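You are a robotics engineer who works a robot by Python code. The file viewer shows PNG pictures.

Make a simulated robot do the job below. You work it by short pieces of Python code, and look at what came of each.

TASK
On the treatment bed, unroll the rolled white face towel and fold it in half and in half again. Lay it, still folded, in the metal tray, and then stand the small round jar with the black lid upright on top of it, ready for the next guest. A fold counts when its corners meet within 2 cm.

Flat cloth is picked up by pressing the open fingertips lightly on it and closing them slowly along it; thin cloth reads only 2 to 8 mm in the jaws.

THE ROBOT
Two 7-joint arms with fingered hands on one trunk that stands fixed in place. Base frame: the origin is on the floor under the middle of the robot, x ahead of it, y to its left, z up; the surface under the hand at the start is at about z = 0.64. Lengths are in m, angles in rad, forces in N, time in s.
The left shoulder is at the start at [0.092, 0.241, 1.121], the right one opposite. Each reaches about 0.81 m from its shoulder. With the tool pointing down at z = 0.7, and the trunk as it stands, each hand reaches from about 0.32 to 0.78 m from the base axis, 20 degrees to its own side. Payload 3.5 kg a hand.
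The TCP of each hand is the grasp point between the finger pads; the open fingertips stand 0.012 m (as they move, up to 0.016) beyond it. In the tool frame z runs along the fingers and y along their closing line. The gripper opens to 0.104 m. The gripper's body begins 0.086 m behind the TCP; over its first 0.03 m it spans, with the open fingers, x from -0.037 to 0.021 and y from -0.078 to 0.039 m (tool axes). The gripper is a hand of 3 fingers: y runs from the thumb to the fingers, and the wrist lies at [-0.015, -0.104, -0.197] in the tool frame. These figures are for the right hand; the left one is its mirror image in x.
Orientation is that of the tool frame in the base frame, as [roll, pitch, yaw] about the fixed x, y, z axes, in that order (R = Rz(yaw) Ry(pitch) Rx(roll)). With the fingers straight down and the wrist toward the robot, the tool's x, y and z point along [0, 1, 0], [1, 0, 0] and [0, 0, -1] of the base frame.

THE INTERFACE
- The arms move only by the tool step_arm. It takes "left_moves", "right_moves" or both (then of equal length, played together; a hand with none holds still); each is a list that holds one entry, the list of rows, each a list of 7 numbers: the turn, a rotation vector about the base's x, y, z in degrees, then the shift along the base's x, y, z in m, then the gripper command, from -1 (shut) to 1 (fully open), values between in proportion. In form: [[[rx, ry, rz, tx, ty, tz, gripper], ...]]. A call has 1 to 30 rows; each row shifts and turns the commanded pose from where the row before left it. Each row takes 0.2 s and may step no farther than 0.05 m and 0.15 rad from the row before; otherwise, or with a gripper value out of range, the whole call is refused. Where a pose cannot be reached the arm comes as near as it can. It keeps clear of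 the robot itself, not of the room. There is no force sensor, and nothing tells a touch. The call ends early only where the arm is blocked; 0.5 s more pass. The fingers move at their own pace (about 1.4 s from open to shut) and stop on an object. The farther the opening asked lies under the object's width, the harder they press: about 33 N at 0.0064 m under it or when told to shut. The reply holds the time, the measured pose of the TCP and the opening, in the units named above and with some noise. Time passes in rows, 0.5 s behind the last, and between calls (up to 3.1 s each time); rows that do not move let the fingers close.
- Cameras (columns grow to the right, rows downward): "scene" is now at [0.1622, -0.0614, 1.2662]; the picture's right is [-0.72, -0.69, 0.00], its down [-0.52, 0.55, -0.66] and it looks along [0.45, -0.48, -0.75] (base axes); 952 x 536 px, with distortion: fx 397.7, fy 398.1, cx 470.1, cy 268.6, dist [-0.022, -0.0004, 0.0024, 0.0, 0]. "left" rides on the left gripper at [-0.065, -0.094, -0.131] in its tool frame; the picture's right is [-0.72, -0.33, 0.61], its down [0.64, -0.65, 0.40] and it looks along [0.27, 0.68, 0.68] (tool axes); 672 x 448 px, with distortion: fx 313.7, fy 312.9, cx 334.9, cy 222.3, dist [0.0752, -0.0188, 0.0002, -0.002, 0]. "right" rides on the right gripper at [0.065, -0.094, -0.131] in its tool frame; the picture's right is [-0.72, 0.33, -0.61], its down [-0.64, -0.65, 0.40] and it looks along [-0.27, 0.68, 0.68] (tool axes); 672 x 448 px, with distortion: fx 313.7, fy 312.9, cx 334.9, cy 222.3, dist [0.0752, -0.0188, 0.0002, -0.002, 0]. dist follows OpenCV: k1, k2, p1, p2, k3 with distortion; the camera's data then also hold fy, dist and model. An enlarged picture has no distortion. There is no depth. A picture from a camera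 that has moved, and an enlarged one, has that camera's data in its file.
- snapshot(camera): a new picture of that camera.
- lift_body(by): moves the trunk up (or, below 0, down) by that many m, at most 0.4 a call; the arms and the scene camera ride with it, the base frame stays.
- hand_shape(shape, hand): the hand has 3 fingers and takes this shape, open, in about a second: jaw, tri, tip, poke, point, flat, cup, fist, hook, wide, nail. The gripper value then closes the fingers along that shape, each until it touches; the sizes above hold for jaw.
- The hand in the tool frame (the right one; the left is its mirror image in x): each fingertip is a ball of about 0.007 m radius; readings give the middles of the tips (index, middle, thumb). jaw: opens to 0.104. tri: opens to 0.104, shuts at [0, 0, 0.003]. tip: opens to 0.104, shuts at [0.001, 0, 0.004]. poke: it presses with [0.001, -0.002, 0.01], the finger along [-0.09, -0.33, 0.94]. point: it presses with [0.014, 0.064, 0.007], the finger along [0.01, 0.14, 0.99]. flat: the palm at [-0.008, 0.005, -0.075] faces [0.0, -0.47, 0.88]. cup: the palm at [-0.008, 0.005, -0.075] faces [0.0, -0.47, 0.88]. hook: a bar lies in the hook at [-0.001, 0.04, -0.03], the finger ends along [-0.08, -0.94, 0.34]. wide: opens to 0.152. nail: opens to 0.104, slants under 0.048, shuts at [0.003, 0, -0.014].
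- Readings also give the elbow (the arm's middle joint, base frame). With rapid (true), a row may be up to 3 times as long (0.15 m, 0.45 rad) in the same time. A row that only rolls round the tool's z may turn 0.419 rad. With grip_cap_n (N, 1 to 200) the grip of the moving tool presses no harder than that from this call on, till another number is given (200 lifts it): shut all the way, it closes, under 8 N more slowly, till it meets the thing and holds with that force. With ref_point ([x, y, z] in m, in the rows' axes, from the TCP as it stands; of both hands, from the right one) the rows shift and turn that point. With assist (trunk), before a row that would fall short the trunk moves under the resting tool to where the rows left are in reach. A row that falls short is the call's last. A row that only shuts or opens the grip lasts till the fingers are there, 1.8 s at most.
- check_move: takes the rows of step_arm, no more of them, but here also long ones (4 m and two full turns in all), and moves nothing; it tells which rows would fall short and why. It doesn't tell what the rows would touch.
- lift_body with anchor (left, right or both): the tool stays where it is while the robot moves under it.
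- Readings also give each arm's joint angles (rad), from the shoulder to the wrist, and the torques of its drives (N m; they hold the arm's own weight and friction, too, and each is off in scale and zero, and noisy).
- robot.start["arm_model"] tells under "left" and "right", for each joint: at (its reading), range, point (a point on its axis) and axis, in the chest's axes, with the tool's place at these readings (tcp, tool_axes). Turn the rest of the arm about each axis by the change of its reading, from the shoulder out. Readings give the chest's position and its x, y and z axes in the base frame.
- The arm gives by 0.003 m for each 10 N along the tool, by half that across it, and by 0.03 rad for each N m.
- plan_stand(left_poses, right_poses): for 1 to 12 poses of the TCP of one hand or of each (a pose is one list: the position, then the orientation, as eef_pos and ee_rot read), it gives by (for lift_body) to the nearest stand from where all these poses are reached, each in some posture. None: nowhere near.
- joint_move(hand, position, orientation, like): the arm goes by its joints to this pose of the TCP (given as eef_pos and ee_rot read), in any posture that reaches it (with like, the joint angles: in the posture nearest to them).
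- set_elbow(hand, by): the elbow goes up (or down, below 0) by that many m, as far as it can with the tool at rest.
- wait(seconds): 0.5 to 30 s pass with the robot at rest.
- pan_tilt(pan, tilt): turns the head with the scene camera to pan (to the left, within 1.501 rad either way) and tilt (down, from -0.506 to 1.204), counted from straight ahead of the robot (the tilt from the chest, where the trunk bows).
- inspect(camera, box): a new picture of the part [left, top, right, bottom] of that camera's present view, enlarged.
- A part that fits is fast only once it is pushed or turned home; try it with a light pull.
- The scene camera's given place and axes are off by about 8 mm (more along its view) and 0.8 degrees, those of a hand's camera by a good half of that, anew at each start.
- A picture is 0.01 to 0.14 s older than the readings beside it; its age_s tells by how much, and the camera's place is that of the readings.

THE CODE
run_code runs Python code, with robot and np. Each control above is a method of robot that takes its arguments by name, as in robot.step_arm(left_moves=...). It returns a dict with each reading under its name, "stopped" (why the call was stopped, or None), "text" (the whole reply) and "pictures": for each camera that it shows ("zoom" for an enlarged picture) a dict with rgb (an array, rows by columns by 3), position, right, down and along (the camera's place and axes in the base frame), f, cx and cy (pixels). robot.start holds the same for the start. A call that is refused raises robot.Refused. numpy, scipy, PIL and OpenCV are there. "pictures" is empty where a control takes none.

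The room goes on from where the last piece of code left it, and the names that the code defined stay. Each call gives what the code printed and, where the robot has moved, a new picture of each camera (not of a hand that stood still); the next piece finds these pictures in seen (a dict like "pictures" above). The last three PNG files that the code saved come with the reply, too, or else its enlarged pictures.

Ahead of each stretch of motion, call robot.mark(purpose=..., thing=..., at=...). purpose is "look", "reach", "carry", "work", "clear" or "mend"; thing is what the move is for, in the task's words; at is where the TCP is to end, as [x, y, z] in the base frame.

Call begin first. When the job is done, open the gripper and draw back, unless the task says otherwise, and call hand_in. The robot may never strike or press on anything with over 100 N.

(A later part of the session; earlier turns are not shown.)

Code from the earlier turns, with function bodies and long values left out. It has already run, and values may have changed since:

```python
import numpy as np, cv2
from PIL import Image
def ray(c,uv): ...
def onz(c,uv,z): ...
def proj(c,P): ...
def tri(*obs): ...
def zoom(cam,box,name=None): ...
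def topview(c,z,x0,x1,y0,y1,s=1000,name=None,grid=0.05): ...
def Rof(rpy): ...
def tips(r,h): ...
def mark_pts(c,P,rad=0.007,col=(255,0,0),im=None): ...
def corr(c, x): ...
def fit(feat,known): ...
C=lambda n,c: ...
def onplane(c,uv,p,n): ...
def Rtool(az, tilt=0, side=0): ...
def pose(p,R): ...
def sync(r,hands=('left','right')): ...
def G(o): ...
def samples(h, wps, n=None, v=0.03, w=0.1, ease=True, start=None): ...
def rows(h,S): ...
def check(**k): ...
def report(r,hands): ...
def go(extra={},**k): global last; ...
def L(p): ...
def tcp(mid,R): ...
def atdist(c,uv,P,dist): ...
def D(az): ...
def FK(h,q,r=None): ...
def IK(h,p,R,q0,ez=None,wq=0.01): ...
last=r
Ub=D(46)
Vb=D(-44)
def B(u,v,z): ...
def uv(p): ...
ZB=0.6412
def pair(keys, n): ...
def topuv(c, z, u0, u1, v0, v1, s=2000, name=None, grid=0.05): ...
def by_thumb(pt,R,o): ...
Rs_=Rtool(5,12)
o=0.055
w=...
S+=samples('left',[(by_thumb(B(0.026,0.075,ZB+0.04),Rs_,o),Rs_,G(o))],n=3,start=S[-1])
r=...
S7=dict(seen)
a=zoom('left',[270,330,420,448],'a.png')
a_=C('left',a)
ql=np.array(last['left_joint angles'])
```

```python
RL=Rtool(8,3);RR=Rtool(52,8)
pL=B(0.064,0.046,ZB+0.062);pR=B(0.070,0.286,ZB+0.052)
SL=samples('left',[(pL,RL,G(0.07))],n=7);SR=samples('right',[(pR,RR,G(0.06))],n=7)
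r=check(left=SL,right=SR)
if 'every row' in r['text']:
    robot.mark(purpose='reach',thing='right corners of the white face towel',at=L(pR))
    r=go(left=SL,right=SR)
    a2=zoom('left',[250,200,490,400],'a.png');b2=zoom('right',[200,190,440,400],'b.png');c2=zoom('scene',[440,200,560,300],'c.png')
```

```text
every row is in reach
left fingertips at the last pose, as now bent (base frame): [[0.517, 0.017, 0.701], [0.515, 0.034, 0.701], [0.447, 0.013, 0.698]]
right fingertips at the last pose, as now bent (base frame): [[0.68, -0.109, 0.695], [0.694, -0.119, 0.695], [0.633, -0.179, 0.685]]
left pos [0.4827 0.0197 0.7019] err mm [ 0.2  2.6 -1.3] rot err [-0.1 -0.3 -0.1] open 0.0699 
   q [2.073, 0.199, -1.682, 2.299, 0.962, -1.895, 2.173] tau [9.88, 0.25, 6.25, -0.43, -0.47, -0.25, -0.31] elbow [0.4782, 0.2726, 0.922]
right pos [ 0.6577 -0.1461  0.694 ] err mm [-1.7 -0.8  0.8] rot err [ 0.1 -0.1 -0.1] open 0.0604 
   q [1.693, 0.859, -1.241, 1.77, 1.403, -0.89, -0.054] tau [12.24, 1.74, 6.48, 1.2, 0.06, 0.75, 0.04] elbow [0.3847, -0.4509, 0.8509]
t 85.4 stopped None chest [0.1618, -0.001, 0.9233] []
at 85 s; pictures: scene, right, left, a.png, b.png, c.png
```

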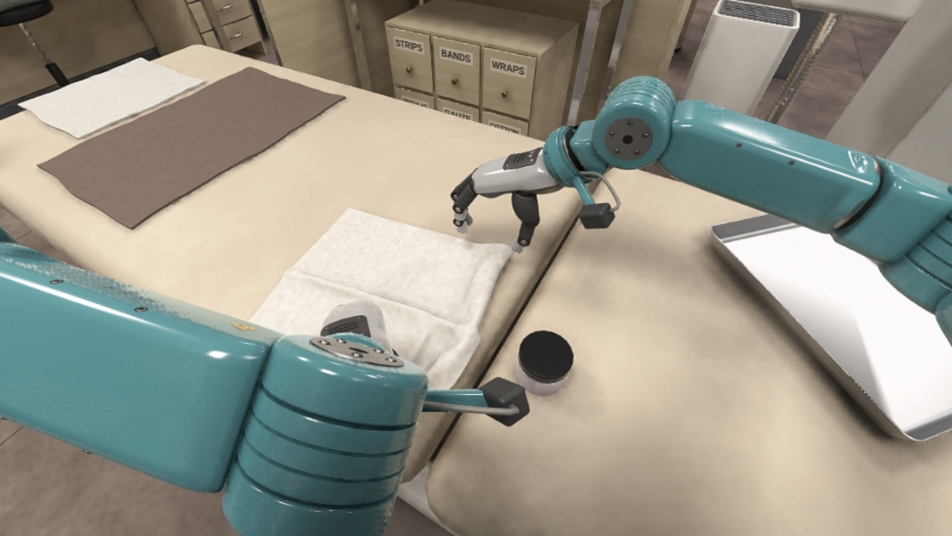

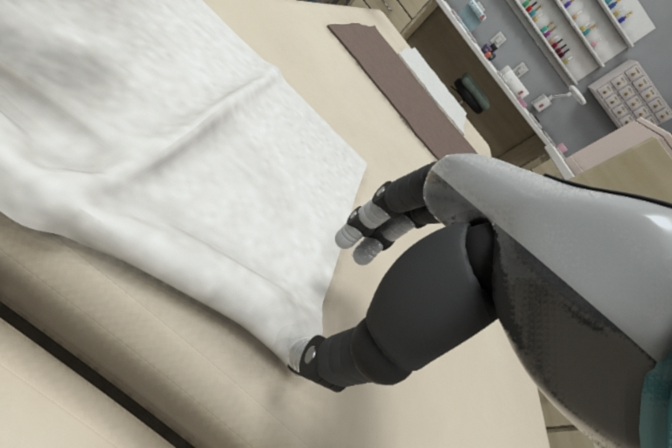

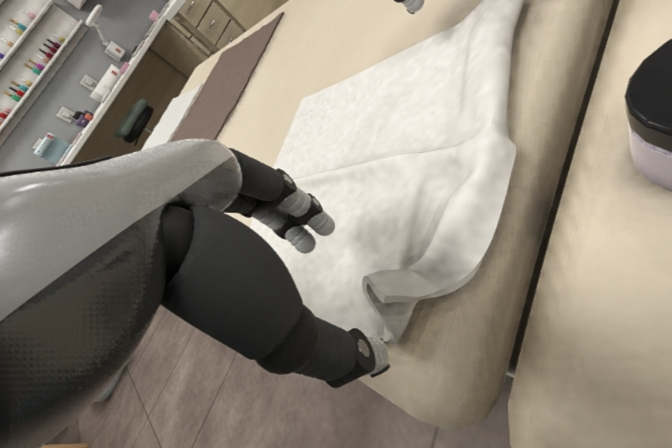

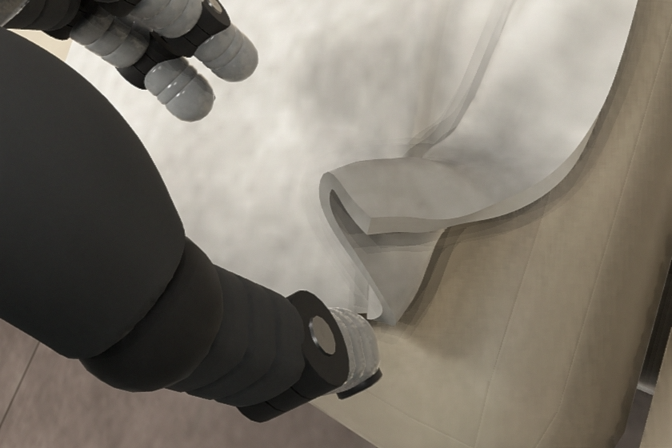

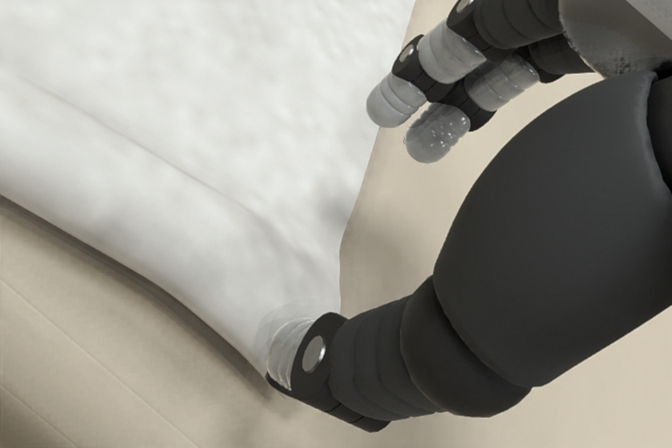

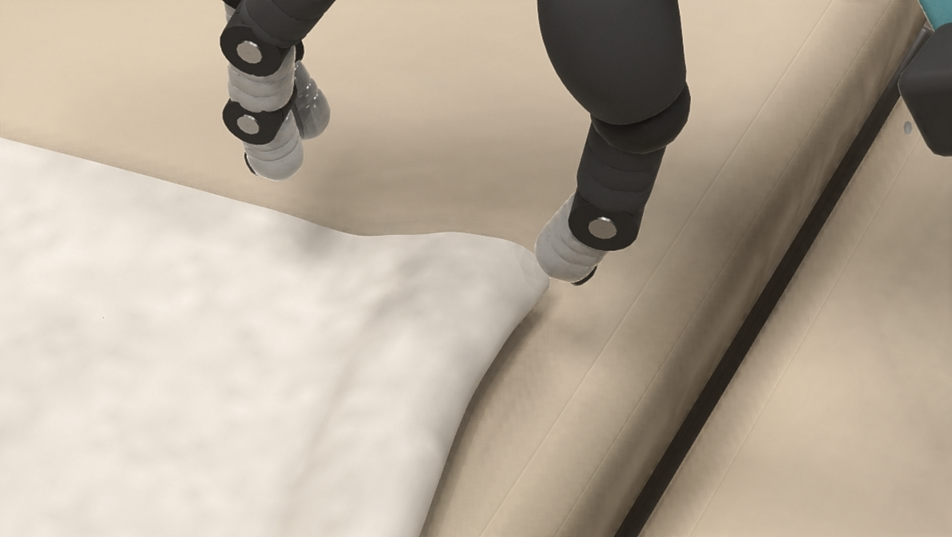

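```python
a2_,b2_,c2_=C('left',a2),C('right',b2),C('scene',c2)
for nm,(p,q) in dict(tip_top=((181,222),(370,218)),tip_bot=((175,254),(367,235)),base=((280,411),(388,327))).items():
    P,er=tri((a_,p),(a2_,q));print(nm,uv(P),er)
for h in(0.03,0.04,0.05): print('crest',uv(onz(a2_,(325,176),ZB+h)))
print('apex',uv(onz(a2_,(420,152),ZB+0.01)),'wall base',uv(onz(a2_,(443,230),ZB+0.001)),'edge',uv(onz(a2_,(560,175),ZB+0.003)))
for q in[(360,236),(450,233),(520,243),(548,285)]: print('far profile',uv(onplane(c2_,q,B(0,0.306,0),Vb)))
for q in[(548,290),(500,355),(465,415),(420,535)]: print('side',uv(onz(c2_,q,ZB+0.006)))
for q in[(265,380),(170,293),(0,197)]: print('side R',uv(onz(b2_,q,ZB+0.004)))
for q in[(415,0),(345,240)]: print('far R',uv(onz(b2_,q,ZB+0.006)))
print([uv(t) for t in tips(last,'left')],[uv(t) for t in tips(last,'right')])
```

```text
tip_top [0.0392 0.0434 0.0503] [0.0012, 0.0012]
tip_bot [0.0397 0.0399 0.0487] [0.0011, 0.0011]
base [0.0533 0.0224 0.0076] [0.0004, 0.0004]
crest [0.0738 0.0535 0.03  ]
crest [0.0654 0.052  0.04  ]
crest [0.0569 0.0505 0.05  ]
apex [0.0606 0.0709 0.01  ] wall base [0.0511 0.0526 0.001 ] edge [0.0232 0.075  0.003 ]
far profile [0.097  0.306  0.0045]
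far profile [0.07   0.306  0.0189]
far profile [0.0498 0.306  0.025 ]
far profile [0.0408 0.306  0.0137]
side [0.0425 0.3113 0.006 ]
side [0.0436 0.284  0.006 ]
side [0.0424 0.2612 0.006 ]
side [0.0349 0.2218 0.006 ]
side R [0.0426 0.3033 0.004 ]
side R [0.0436 0.2674 0.004 ]
side R [0.0337 0.2193 0.004 ]
far R [0.2469 0.2835 0.006 ]
far R [0.0977 0.3059 0.006 ]
[array([0.0946, 0.0752, 0.0592]), array([0.1056, 0.062 , 0.0589]), array([0.0321, 0.0183, 0.0554])] [array([0.1058, 0.2751, 0.0543]), array([0.1075, 0.2925, 0.0537]), array([0.0301, 0.2893, 0.0445])]
at 85 s; pictures: none, as the robot has not moved
```

```python
RL=Rtool(18,3);RR=Rtool(53,4)
pL=tcp(B(0.056,0.050,ZB+0.026),RL);pR=tcp(B(0.059,0.286,ZB+0.0083),RR)
SL=samples('left',[(pL+[0,0,0.015],RL,G(0.07)),(pL,RL,G(0.07))],n=6);SR=samples('right',[(pR+[0,0,0.025],RR,G(0.046)),(pR,RR,G(0.045))],n=6)
SL+=samples('left',[(pL+[0,0,0.004],RL,-1.0)],n=11,ease=False,start=SL[-1]);SR+=samples('right',[(pR+[0,0,0.0005],RR,-1.0)],n=11,ease=False,start=SR[-1])
SL+=[SL[-1]]*2;SR+=[SR[-1]]*2
r=check(left=SL,right=SR)
if 'every row' in r['text']:
    robot.mark(purpose='reach',thing='right corners of the white face towel',at=L(pR))
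    r=go(left=SL,right=SR,extra=dict(grip_cap_n=12));print(r['left_fingertips'],r['right_fingertips'])
    zoom('left',[260,190,440,350],'a.png');zoom('right',[220,190,400,350],'b.png');zoom('scene',[440,200,560,300],'c.png');
```

```text
every row is in reach
left fingertips at the last pose, as now bent (base frame): [[0.52, 0.017, 0.673], [0.516, 0.033, 0.673], [0.438, -0.003, 0.669]]
right fingertips at the last pose, as now bent (base frame): [[0.669, -0.12, 0.652], [0.683, -0.13, 0.652], [0.628, -0.185, 0.648]]
left pos [0.4783 0.0101 0.6746] err mm [-1.4  1.6 -0.1] rot err [-0.1 -0.1 -0.2] open 0.0078 
   q [2.164, 0.065, -1.834, 2.201, 1.073, -1.831, 2.443] tau [10.24, 1.22, 6.26, -0.26, -0.32, -0.39, -0.28] elbow [0.4801, 0.231, 0.9437]
right pos [ 0.6515 -0.1531  0.6527] err mm [-0.1  0.3 -0.8] rot err [-0.2 -0.2  0.1] open 0.0095 
   q [1.658, 0.845, -1.281, 1.74, 1.382, -0.899, -0.091] tau [12.18, 1.76, 6.11, 0.91, 0.0, 0.41, -0.01] elbow [0.3889, -0.447, 0.8375]
t 93.1 stopped None chest [0.1632, 0.0001, 0.9221] []
[[-0.0058, 0.0081, 0.0032], [0.0114, 0.0077, 0.002], [-0.0001, -0.0068, 0.0008]] [[0.0059, 0.0108, 0.0037], [-0.0107, 0.0107, 0.0034], [0.0003, -0.0066, 0.0009]]
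at 93 s; pictures: scene, right, left, a.png, b.png, c.png
```

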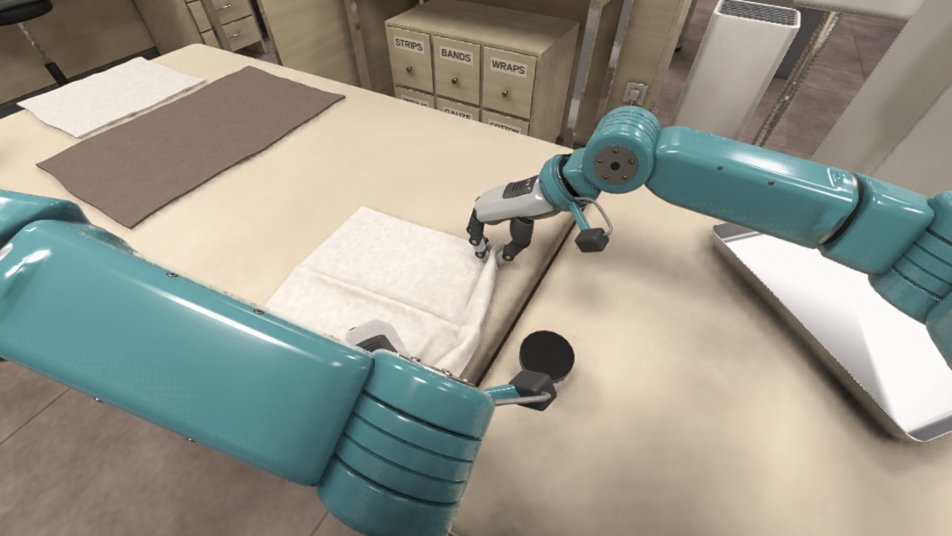

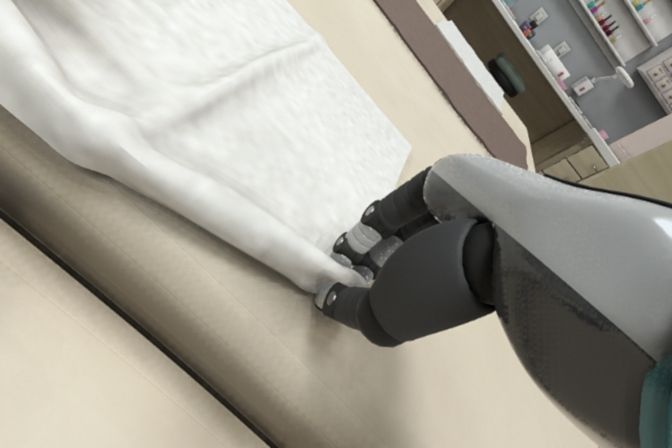

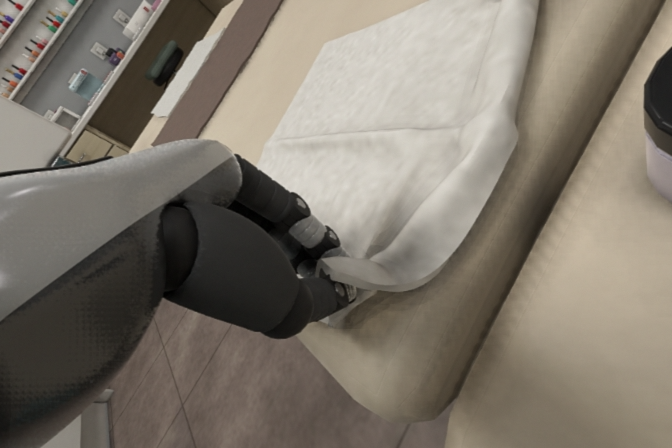

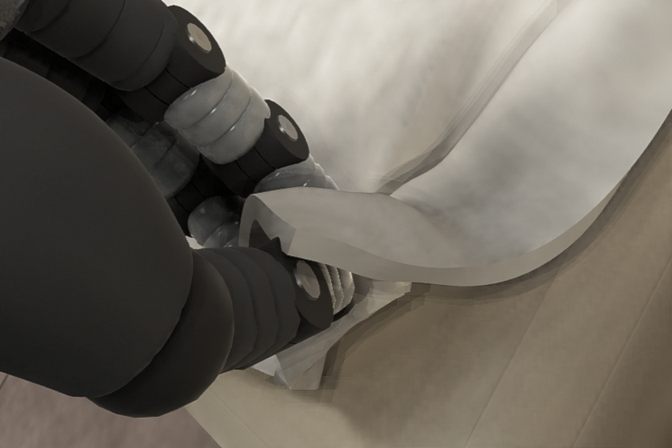

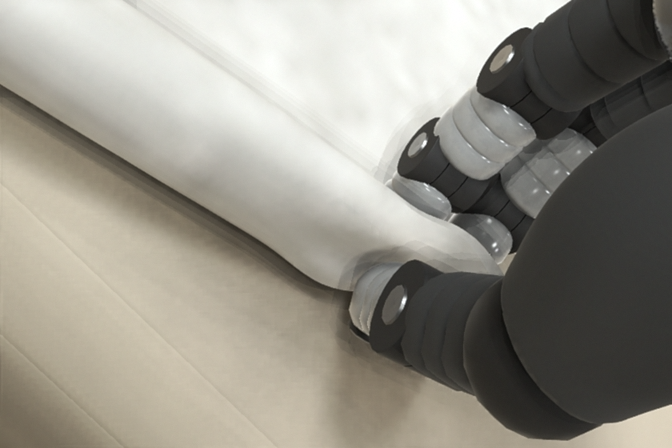

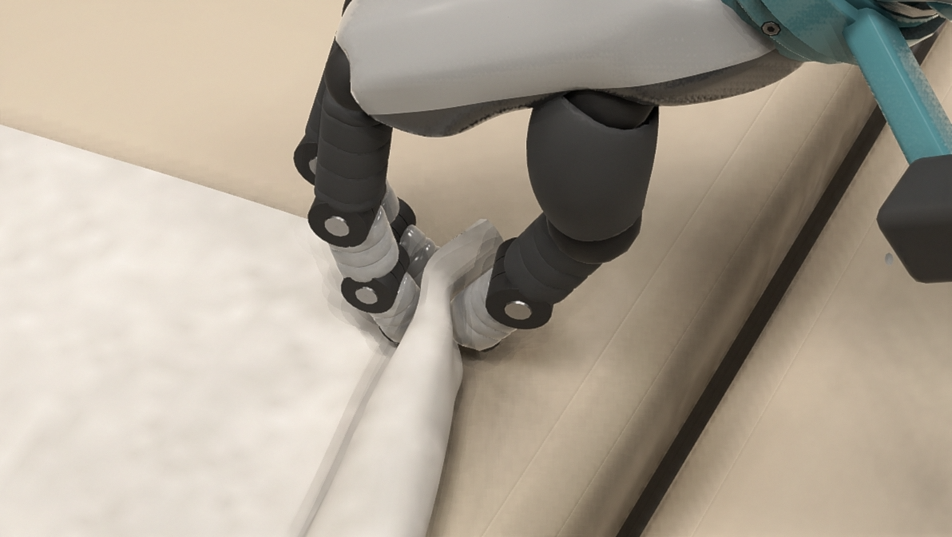

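```python
z=C('scene',zoom('scene',[255,190,435,320]));Image.fromarray(z['rgb']).save('a.png')
def edgepts(c,z0,lines,thr=None):
    pass
sc=C('scene',seen['scene'])
K1=onz(sc,(362,206.3),ZB+0.006);pf=onz(sc,(462,237.5),ZB+0.006);pl_=onz(sc,(266,305),ZB+0.006)
print(uv(K1),uv(pf),uv(pl_))
topuv(sc,ZB+0.006,-0.05,0.4,-0.05,0.4,name='b.png');
```

```text
[0.3006 0.2876 0.006 ] [0.1238 0.3036 0.006 ] [0.2828 0.0734 0.006 ]
at 93 s; pictures: a.png, b.png
```

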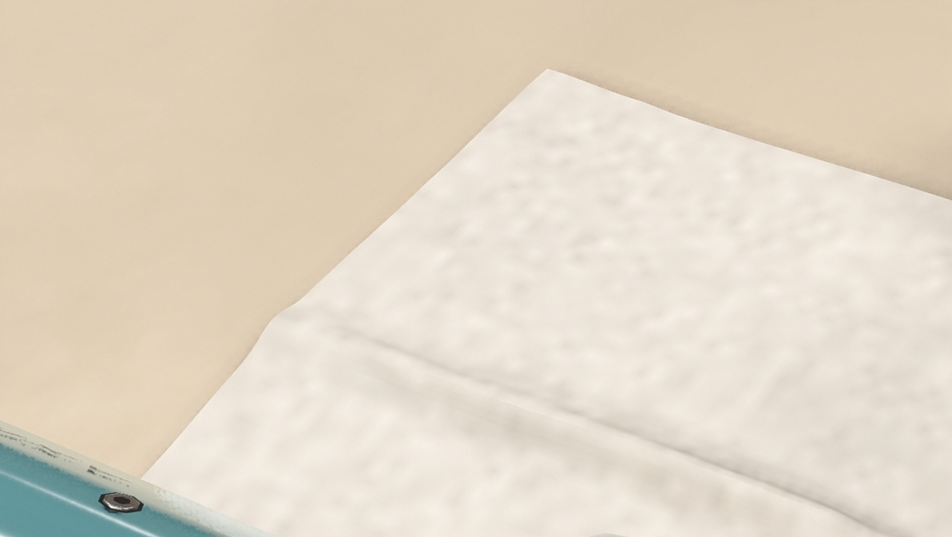

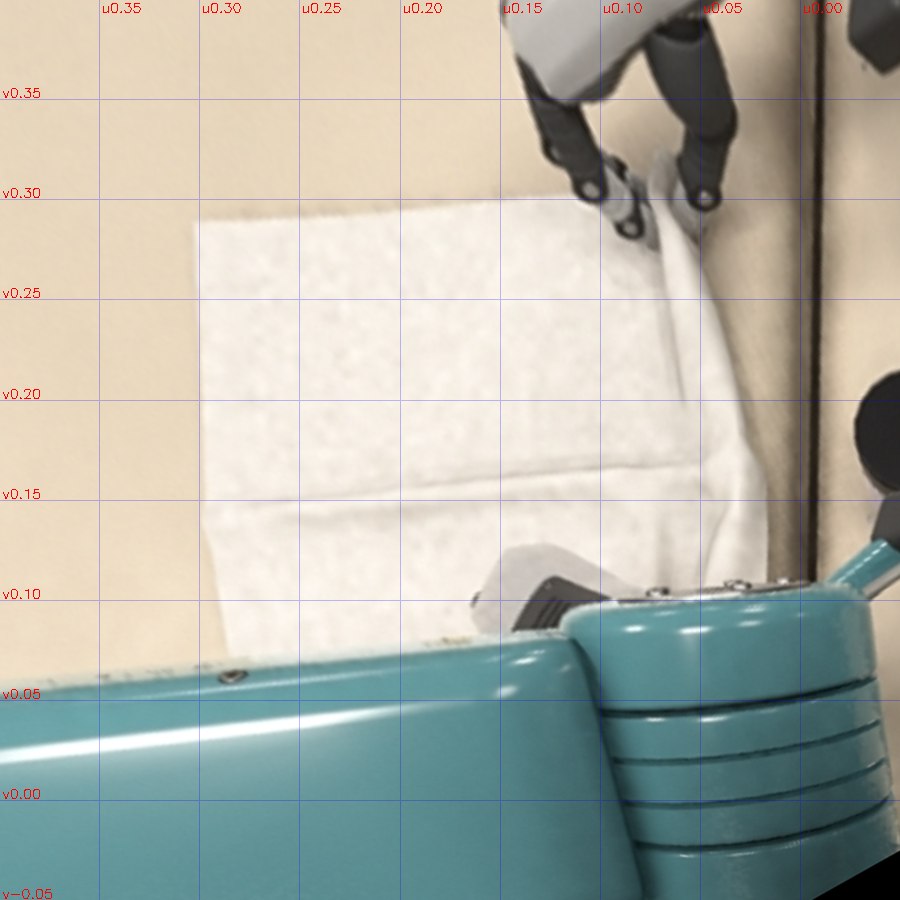

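```python
K1uv=np.array([0.302,0.288]);ea=np.array([-0.9954,0.096]);eb=np.array([-0.096,-0.9954])
def Tw(x,y,h): q=K1uv+x*ea+y*eb; return B(q[0],q[1],ZB+h)
wl=[(Tw(0.212,0.270,0.062),Rtool(20,2),-1.0),(Tw(0.15,0.278,0.102),Rtool(25,0),-1.0),(Tw(0.098,0.280,0.072),Rtool(30,0),-1.0),(Tw(0.075,0.280,0.046),Rtool(32,0),-1.0)]
wr=[(Tw(0.222,0.025,0.055),Rtool(53,3),-1.0),(Tw(0.15,0.025,0.098),Rtool(52,2),-1.0),(Tw(0.098,0.025,0.070),Rtool(52,0),-1.0),(Tw(0.075,0.025,0.044),Rtool(52,0),-1.0)]
SL=samples('left',wl,n=16);SR=samples('right',wr,n=16)
print(np.round([np.linalg.norm(a[0]-b[0]) for a,b in zip(SL,SR)],3))
r=check(left=SL,right=SR)
if 'every row' in r['text']:
    robot.mark(purpose='work',thing='fold the white face towel in half',at=L(SR[-1][0]))
    r=go(left=SL,right=SR);print(r['left_fingertips'],r['right_fingertips'])
    z=zoom('scene',[200,170,540,430],'a.png')
```

```text
[0.238 0.24  0.244 0.248 0.251 0.252 0.253 0.253 0.254 0.254 0.255 0.255 0.255 0.255 0.255 0.255]
every row is in reach
left fingertips at the last pose, as now bent (base frame): [[0.566, 0.136, 0.684], [0.557, 0.15, 0.685], [0.55, 0.133, 0.686]]
right fingertips at the last pose, as now bent (base frame): [[0.757, -0.011, 0.682], [0.771, -0.021, 0.682], [0.752, -0.028, 0.684]]
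left pos [0.5552 0.1358 0.6871] err mm [-0.9  0.1 -0.1] rot err [-0.3 -0.  -0. ] open 0.0067 
   q [2.302, 0.494, -1.951, 2.197, 1.108, -1.639, 2.281] tau [10.46, 0.18, 6.07, -0.16, 0.05, -0.48, -0.37] elbow [0.4489, 0.3596, 0.9761]
right pos [ 0.7558 -0.023   0.6852] err mm [ 0.1 -0.   0. ] rot err [-0.1 -0.3 -0. ] open 0.0094 
   q [1.852, 0.222, -1.302, 0.991, 1.41, -1.019, -0.204] tau [16.85, 0.76, 5.2, 1.09, -0.22, 0.68, 0.01] elbow [0.4763, -0.2799, 0.8691]
t 96.8 stopped None chest [0.1632, 0.0002, 0.9223] []
[[-0.0064, 0.0073, 0.0029], [0.011, 0.0066, 0.001], [-0.0001, -0.0068, 0.0008]] [[0.0059, 0.0108, 0.0037], [-0.0107, 0.0107, 0.0034], [0.0003, -0.0066, 0.0009]]
at 97 s; pictures: scene, right, left, a.png
```

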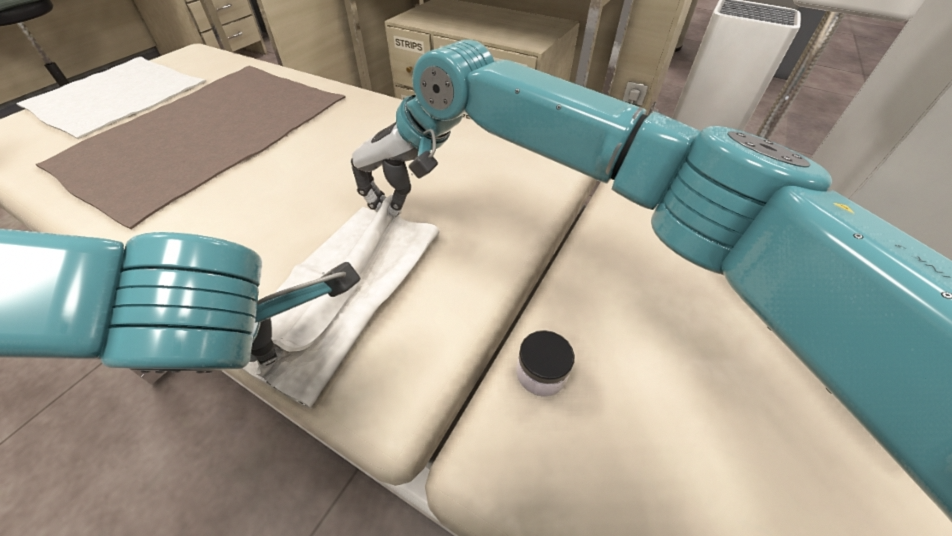

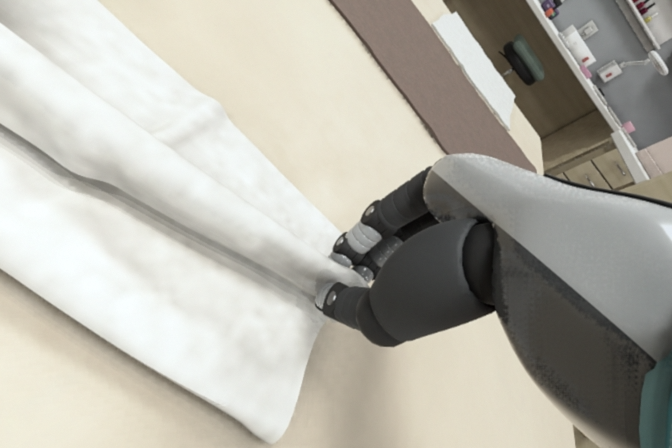

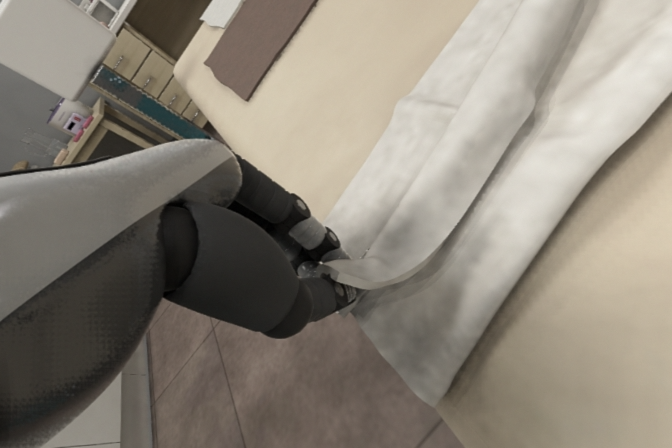

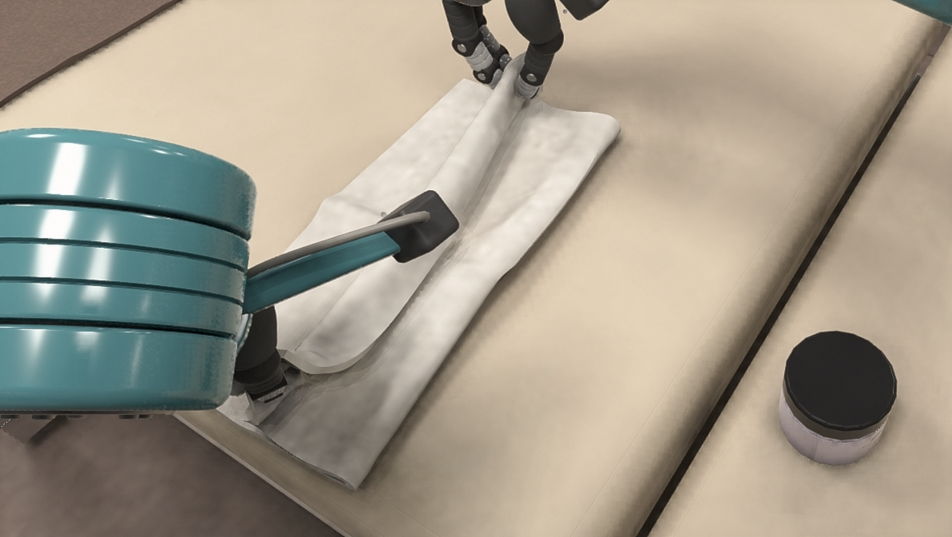

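```python
z_=C('scene',z)
def tw(p): q=uv(p);return np.array([(q[:2]-K1uv)@ea,(q[:2]-K1uv)@eb,q[2]])
print('K1',tw(onz(z_,(465,79),ZB+0.006)),'left mid',tw(onz(z_,(325,199),ZB+0.012)),'left low',tw(onz(z_,(285,251),ZB+0.006)))
rr=C('right',seen['right']);ll=C('left',seen['left'])
print('fold far end',[tw(p) if i==0 else p for i,p in enumerate(tri((z_,(619,125)),(rr,(276,444))))])
print('fold near end',[tw(p) if i==0 else p for i,p in enumerate(tri((z_,(355,488)),(ll,(435,406))))])
for q in[(619,130),(560,205),(503,275),(430,375),(357,487)]: print('fold',tw(onz(z_,q,ZB+0.009)))
for q in[(328,220),(398,100),(475,0)]: print('left edge (left cam)',tw(onz(ll,q,ZB+0.006)))
topuv(z_,ZB+0.008,0.05,0.35,-0.05,0.35,s=2200,name='a.png');
zoom('scene',[230,330,340,420],'b.png');zoom('left',[280,200,460,420],'c.png');
```

```text
K1 [0.0045 0.0016 0.006 ] left mid [-0.0064  0.1501  0.012 ] left low [-0.0054  0.1929  0.006 ]
fold far end [array([0.1436, 0.0058, 0.0133]), [0.0013, 0.0013]]
fold near end [array([0.139 , 0.3022, 0.011 ]), [0.0005, 0.0005]]
fold [0.143  0.0077 0.009 ]
fold [0.1395 0.0891 0.009 ]
fold [0.1356 0.1545 0.009 ]
fold [0.1353 0.2315 0.009 ]
fold [0.1391 0.3008 0.009 ]
left edge (left cam) [-0.0024  0.2619  0.006 ]
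left edge (left cam) [-0.0138  0.148   0.006 ]
left edge (left cam) [-0.0038  0.0573  0.006 ]
at 97 s; pictures: a.png, b.png, c.png
```

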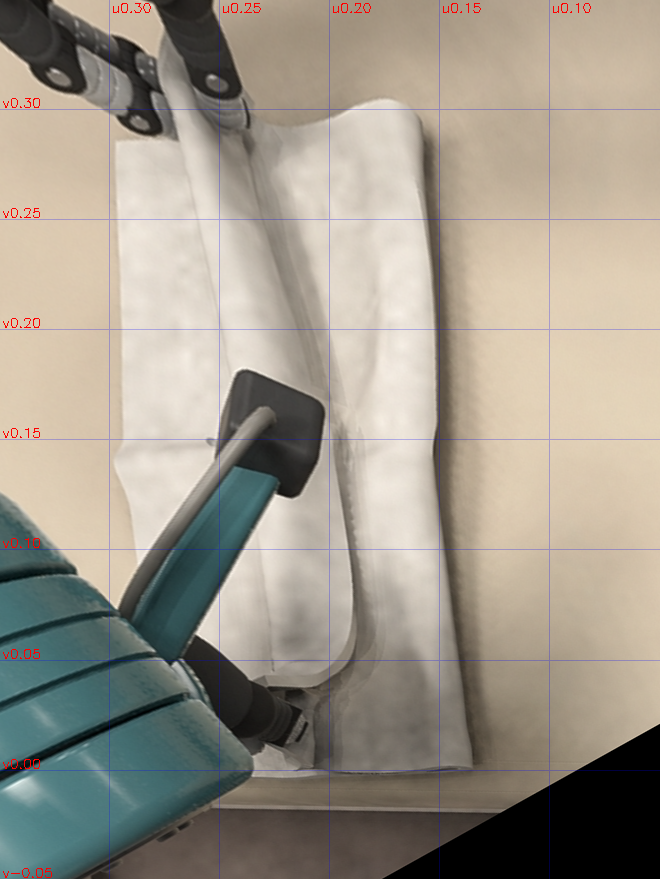

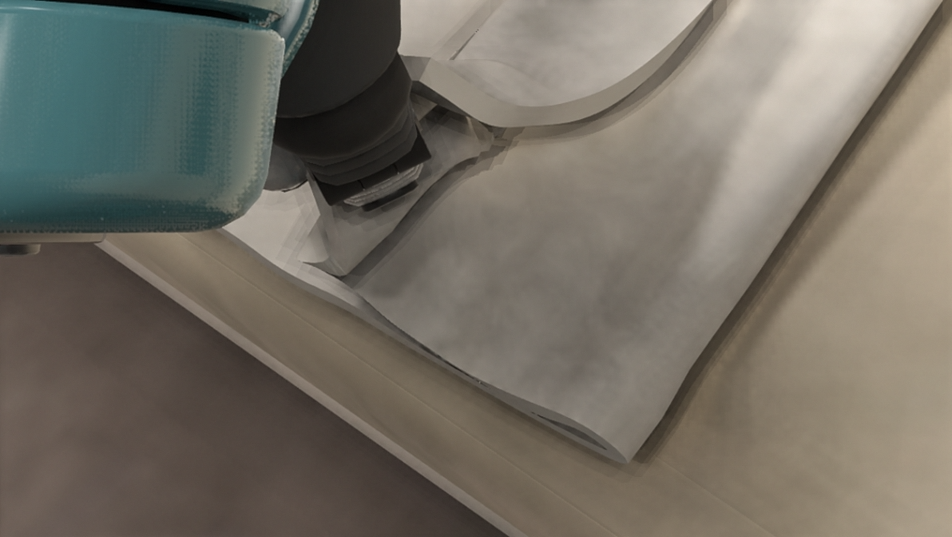

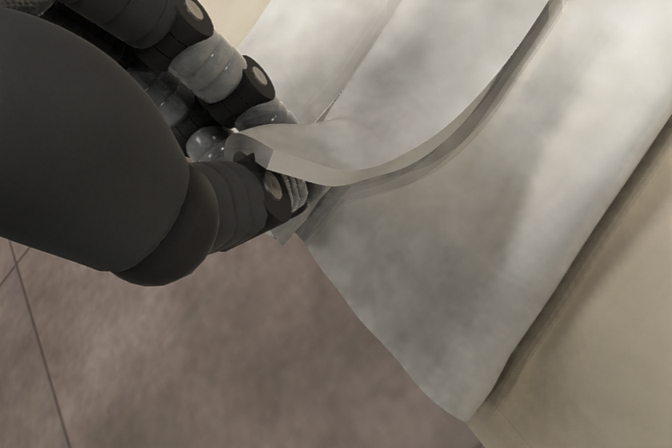

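```python
RL=Rtool(32,0);RR=Rtool(52,0)
SL=samples('left',[(Tw(0.058,0.281,0.028),RL,-1.0)],n=5);SR=samples('right',[(Tw(0.062,0.025,0.025),RR,-1.0)],n=5)
SL+=samples('left',[(Tw(0.058,0.281,0.029),RL,G(0.06))],n=5,ease=False,start=SL[-1]);SR+=samples('right',[(Tw(0.062,0.025,0.026),RR,G(0.06))],n=5,ease=False,start=SR[-1])
SL+=samples('left',[(Tw(0.064,0.283,0.075),Rtool(25,3),G(0.06))],n=5,start=SL[-1]);SR+=samples('right',[(Tw(0.066,0.023,0.07),Rtool(52,3),G(0.06))],n=5,start=SR[-1])
r=check(left=SL,right=SR)
if 'every row' in r['text']:
    robot.mark(purpose='work',thing='fold the white face towel in half',at=L(SR[4][0]))
    r=go(left=SL,right=SR)
    z=zoom('scene',[200,170,540,430],'a.png');b=zoom('left',[260,190,500,430],'b.png');c=zoom('right',[200,190,440,448],'c.png')
```

```text
every row is in reach
left fingertips at the last pose, as now bent (base frame): [[0.569, 0.145, 0.714], [0.562, 0.16, 0.715], [0.554, 0.145, 0.715]]
right fingertips at the last pose, as now bent (base frame): [[0.765, -0.005, 0.709], [0.778, -0.015, 0.709], [0.759, -0.022, 0.71]]
left pos [0.5598 0.1465 0.7148] err mm [-0.8  0.3 -1.4] rot err [-0.4 -0.1 -0.1] open 0.0583 
   q [2.377, 0.567, -1.951, 2.265, 1.072, -1.607, 2.155] tau [10.52, -0.36, 6.15, -1.16, -0.41, -0.26, -0.26] elbow [0.4342, 0.3824, 0.9936]
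right pos [ 0.7618 -0.0177  0.7106] err mm [-1.1 -0.5 -0.6] rot err [-0.   0.2 -0.1] open 0.0586 
   q [1.881, 0.218, -1.285, 0.977, 1.445, -1.007, -0.218] tau [16.62, -1.22, 5.46, 1.09, 0.21, 0.54, 0.02] elbow [0.4748, -0.2829, 0.8768]
t 102.4 stopped None chest [0.1607, 0.0011, 0.9243] []
at 102 s; pictures: scene, right, left, a.png, b.png, c.png
```

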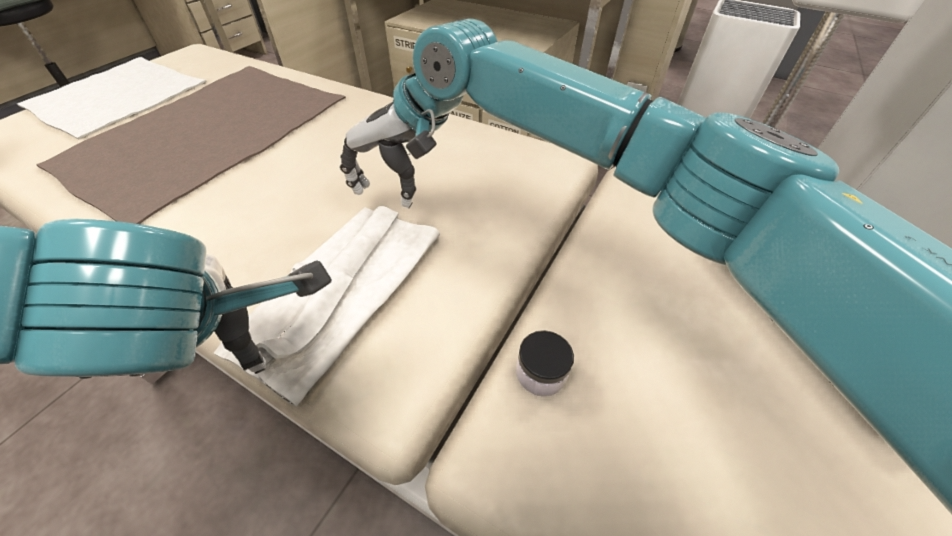

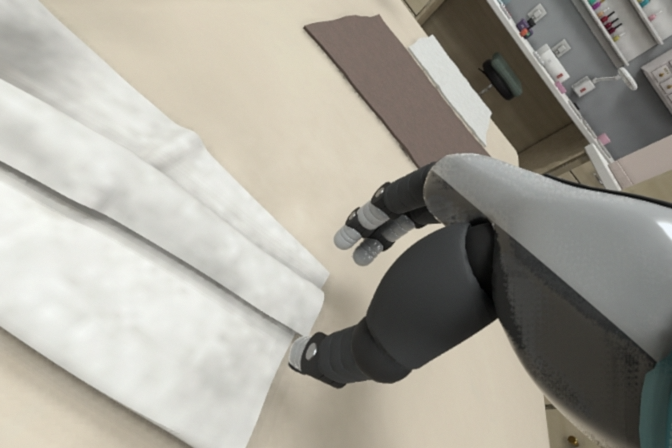

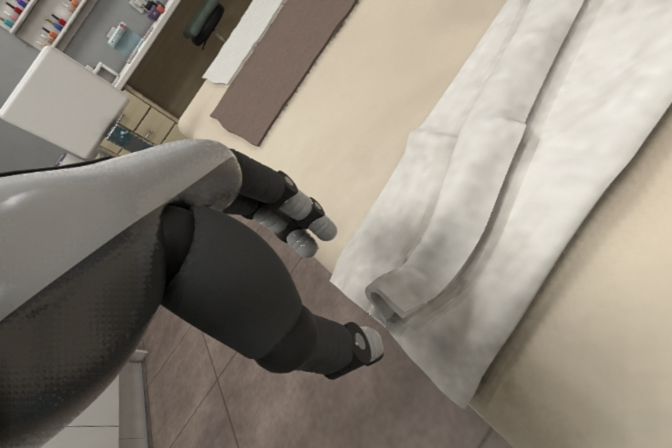

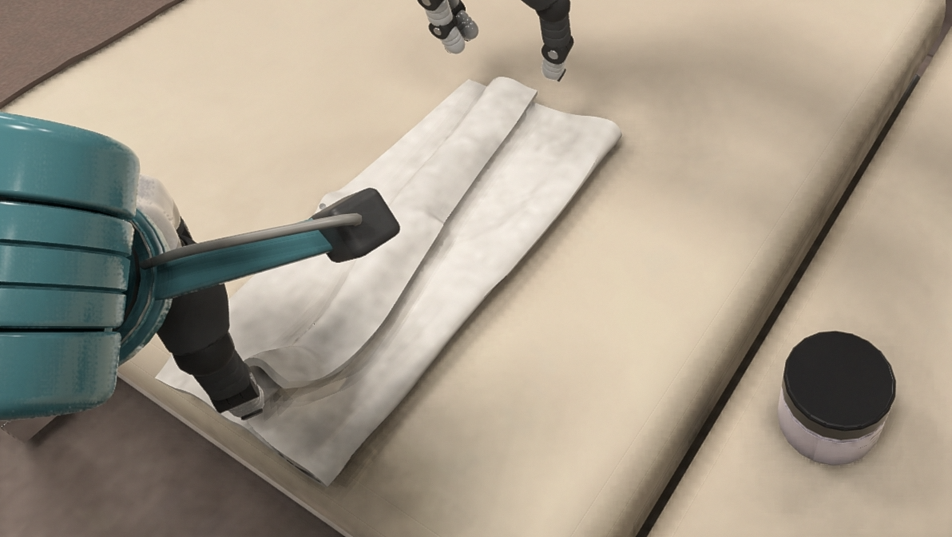

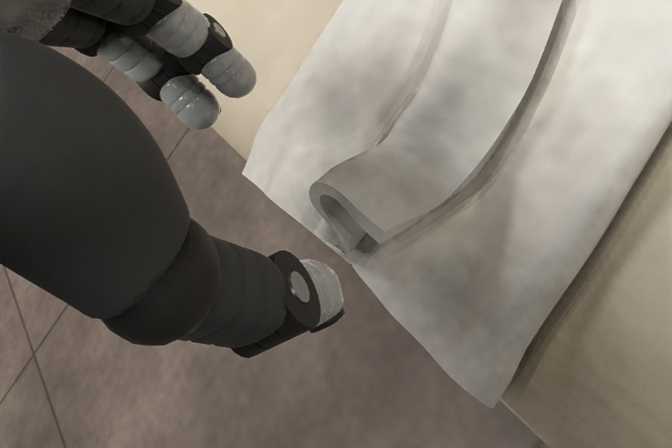

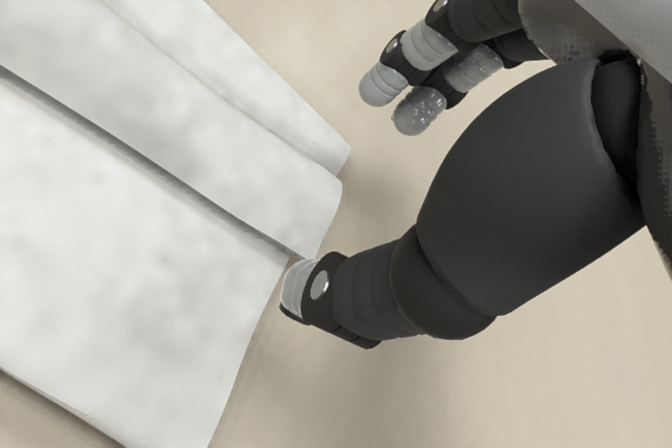

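```python
S8=dict(seen)
z_,b_,c_=C('scene',z),C('left',b),C('right',c)
def T3(*o): P,er=tri(*o);return tw(P),er
print('K3',T3((z_,(537,91)),(c_,(313,258))))
print('K1',T3((z_,(469,79)),(c_,(351,148))))
print('bend far',T3((z_,(495,79)),(c_,(341,185))))
ll=C('left',seen['left']);rr=C('right',seen['right'])
print('hem mid',T3((z_,(445,222)),(ll,(526,124)),(rr,(101,211))))
print('left mid',T3((ll,(412,130)),(rr,(192,130))))
print('K2',T3((z_,(156,375)),(b_,(243,174))))
print('fold near',T3((z_,(327,485)),(b_,(492,407))))
print('fold far',tw(onz(z_,(621,128),ZB+0.012)))
z2=C('scene',zoom('scene',[225,320,325,400],'a.png'));b2=C('left',zoom('left',[345,250,445,340],'b.png'))
```

```text
K3 (array([0.0722, 0.0033, 0.0193]), [0.0005, 0.0005])
K1 (array([0.0086, 0.0013, 0.0075]), [0.0004, 0.0004])
bend far (array([0.0372, 0.0045, 0.0195]), [0.0006, 0.0006])
hem mid (array([0.0829, 0.1396, 0.0173]), [0.0016, 0.0016, 0.0004])
left mid (array([-0.004 ,  0.1497,  0.0167]), [0.0002, 0.0002])
K2 (array([-0.0025,  0.2958,  0.0138]), [0.001, 0.001])
fold near (array([0.1259, 0.3075, 0.0133]), [0.0005, 0.0005])
fold far [0.1448 0.0073 0.012 ]
at 102 s; pictures: a.png, b.png
```

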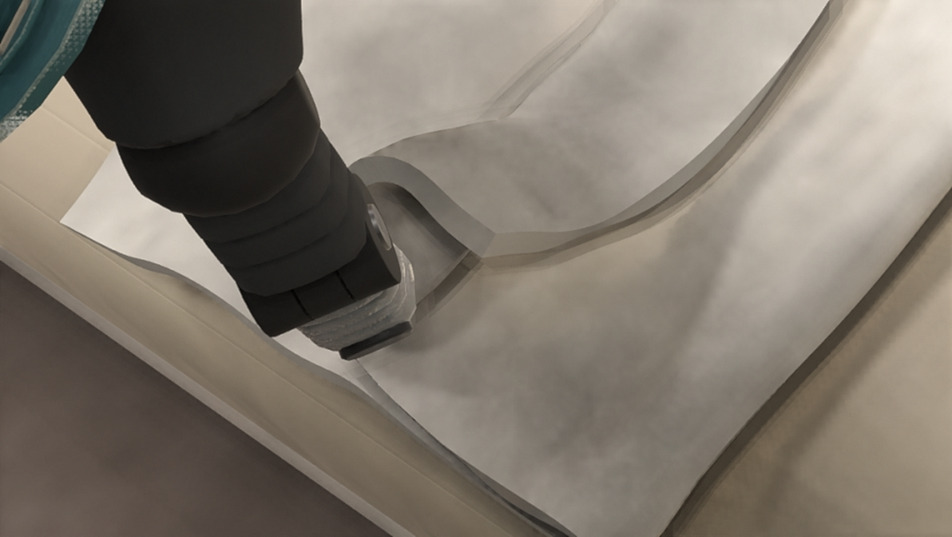

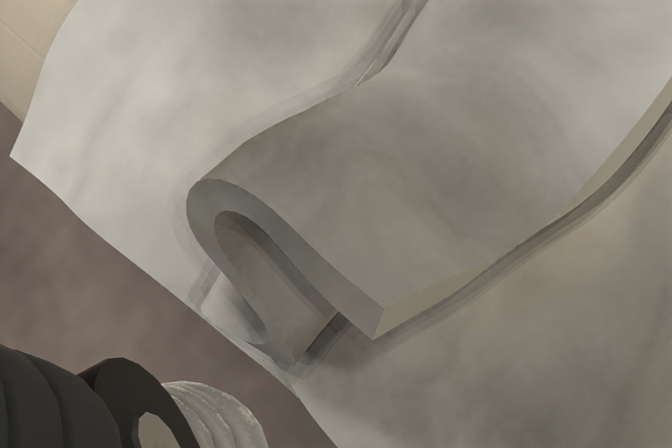

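```python
print('K4 top',T3((z2,(495,235)),(b2,(385,308))));print('K4 bot',T3((z2,(482,257)),(b2,(375,339))))
print('crest',T3((z2,(372,158)),(b2,(203,181))));print('apex',T3((z2,(503,118)),(b2,(362,84))))
print('K2',T3((z2,(60,222)),(b2,(10,156))))
for q in[(600,232),(700,165),(790,55)]: print('hem edge',tw(onz(z2,q,ZB+0.022)))
print('pleat',tw(onz(b2,(292,368),ZB+0.015)),tw(onz(b2,(200,300),ZB+0.012)))
for q in[(640,520),(760,410),(950,190)]: print('fold',tw(onz(z2,q,ZB+0.009)))
```

```text
K4 top (array([0.0985, 0.2813, 0.0572]), [0.0001, 0.0001])
K4 bot (array([0.0981, 0.2846, 0.0554]), [0.0001, 0.0001])
crest (array([0.076 , 0.2801, 0.0632]), [0.0003, 0.0003])
apex (array([0.0787, 0.2619, 0.0497]), [0.0009, 0.0009])
K2 (array([-0.0051,  0.2964,  0.011 ]), [0.0003, 0.0003])
hem edge [0.0892 0.2636 0.022 ]
hem edge [0.0963 0.2464 0.022 ]
hem edge [0.0965 0.222  0.022 ]
pleat [0.0649 0.2969 0.015 ] [0.0443 0.2972 0.012 ]
fold [0.1211 0.2984 0.009 ]
fold [0.1268 0.2752 0.009 ]
fold [0.1313 0.2282 0.009 ]
at 102 s; pictures: none, as the robot has not moved
```

```python
AZF=np.degrees(np.arctan2(*((-ea[0]*Ub-ea[1]*Vb)[[1,0]])));print(AZF)
def span(th,fi,az=None):
    # pose that puts the thumb tip's middle at th and the fingers' at fi
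    d=fi-th;a_=np.degrees(np.arctan2(d[1],d[0]));t=np.degrees(np.arctan2(d[2],np.hypot(*d[:2])))
    R=Rtool(a_,t);return ((th+fi)/2-0.003*R[:,2],R,G(np.linalg.norm(d)-0.014))
th=Tw(0.116,0.030,0.0125)
xs=np.linspace(0.083,-0.001,11);hs=np.interp(-xs,[-0.083,-0.045,-0.02,0.001],[0.0205,0.0195,0.0175,0.016])
stroke=[span(th,Tw(x,0.030,h)) for x,h in zip(xs,hs)]
p0,R0,g0=stroke[0]
SR=samples('right',[(p0+[0,0,0.025],R0,g0),(p0,R0,g0)],n=7)+stroke[1:]
Rp=Rtool(20,20);o=0.09
SL=samples('left',[(by_thumb(Tw(0.13,0.274,0.06),Rp,o),Rp,G(o)),(by_thumb(Tw(0.125,0.274,0.032),Rp,o),Rp,G(o))],n=17)
r=check(left=SL,right=SR)
if 'every row' in r['text']:
    robot.mark(purpose='work',thing='smooth the folded edge of the white face towel',at=L(SR[-1][0]))
    r=go(left=SL,right=SR)
    print([tw(t) for t in tips(r,'right')],[tw(t) for t in tips(r,'left')])
    z=zoom('scene',[200,170,540,430],'a.png');c=zoom('right',[130,130,440,448],'c.png')
```

```text
51.508776002531754
every row is in reach
left fingertips at the last pose, as now bent (base frame): [[0.61, 0.117, 0.703], [0.604, 0.133, 0.703], [0.542, 0.099, 0.678]]
right fingertips at the last pose, as now bent (base frame): [[0.781, 0.026, 0.656], [0.794, 0.016, 0.656], [0.738, -0.036, 0.654]]
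left pos [0.5739 0.1113 0.6941] err mm [-0.7  2.1  0.3] rot err [-0.2  0.3 -0.1] open 0.0902 
   q [2.313, 0.305, -2.094, 2.271, 0.777, -1.775, 2.382] tau [11.01, 0.67, 5.89, -0.44, -0.48, -0.51, -0.27] elbow [0.4661, 0.3063, 0.9806]
right pos [ 0.7623 -0.0057  0.6588] err mm [-0.3  0.5  0.4] rot err [ 0.1 -0.2  0.2] open 0.1008 
   q [1.808, 0.166, -1.307, 0.909, 1.403, -0.939, -0.239] tau [16.41, -0.55, 4.86, 1.66, 0.11, 0.61, 0.08] elbow [0.4754, -0.2649, 0.851]
t 106.3 stopped None chest [0.1622, 0.0001, 0.9225] []
[array([0.0011, 0.0372, 0.0154]), array([-0.0022,  0.0197,  0.0152]), array([0.1242, 0.0313, 0.0185])] [array([0.0431, 0.2198, 0.0669]), array([0.0352, 0.2349, 0.0666]), array([0.1242, 0.2766, 0.0323])]
at 107 s; pictures: scene, right, left, a.png, c.png
```

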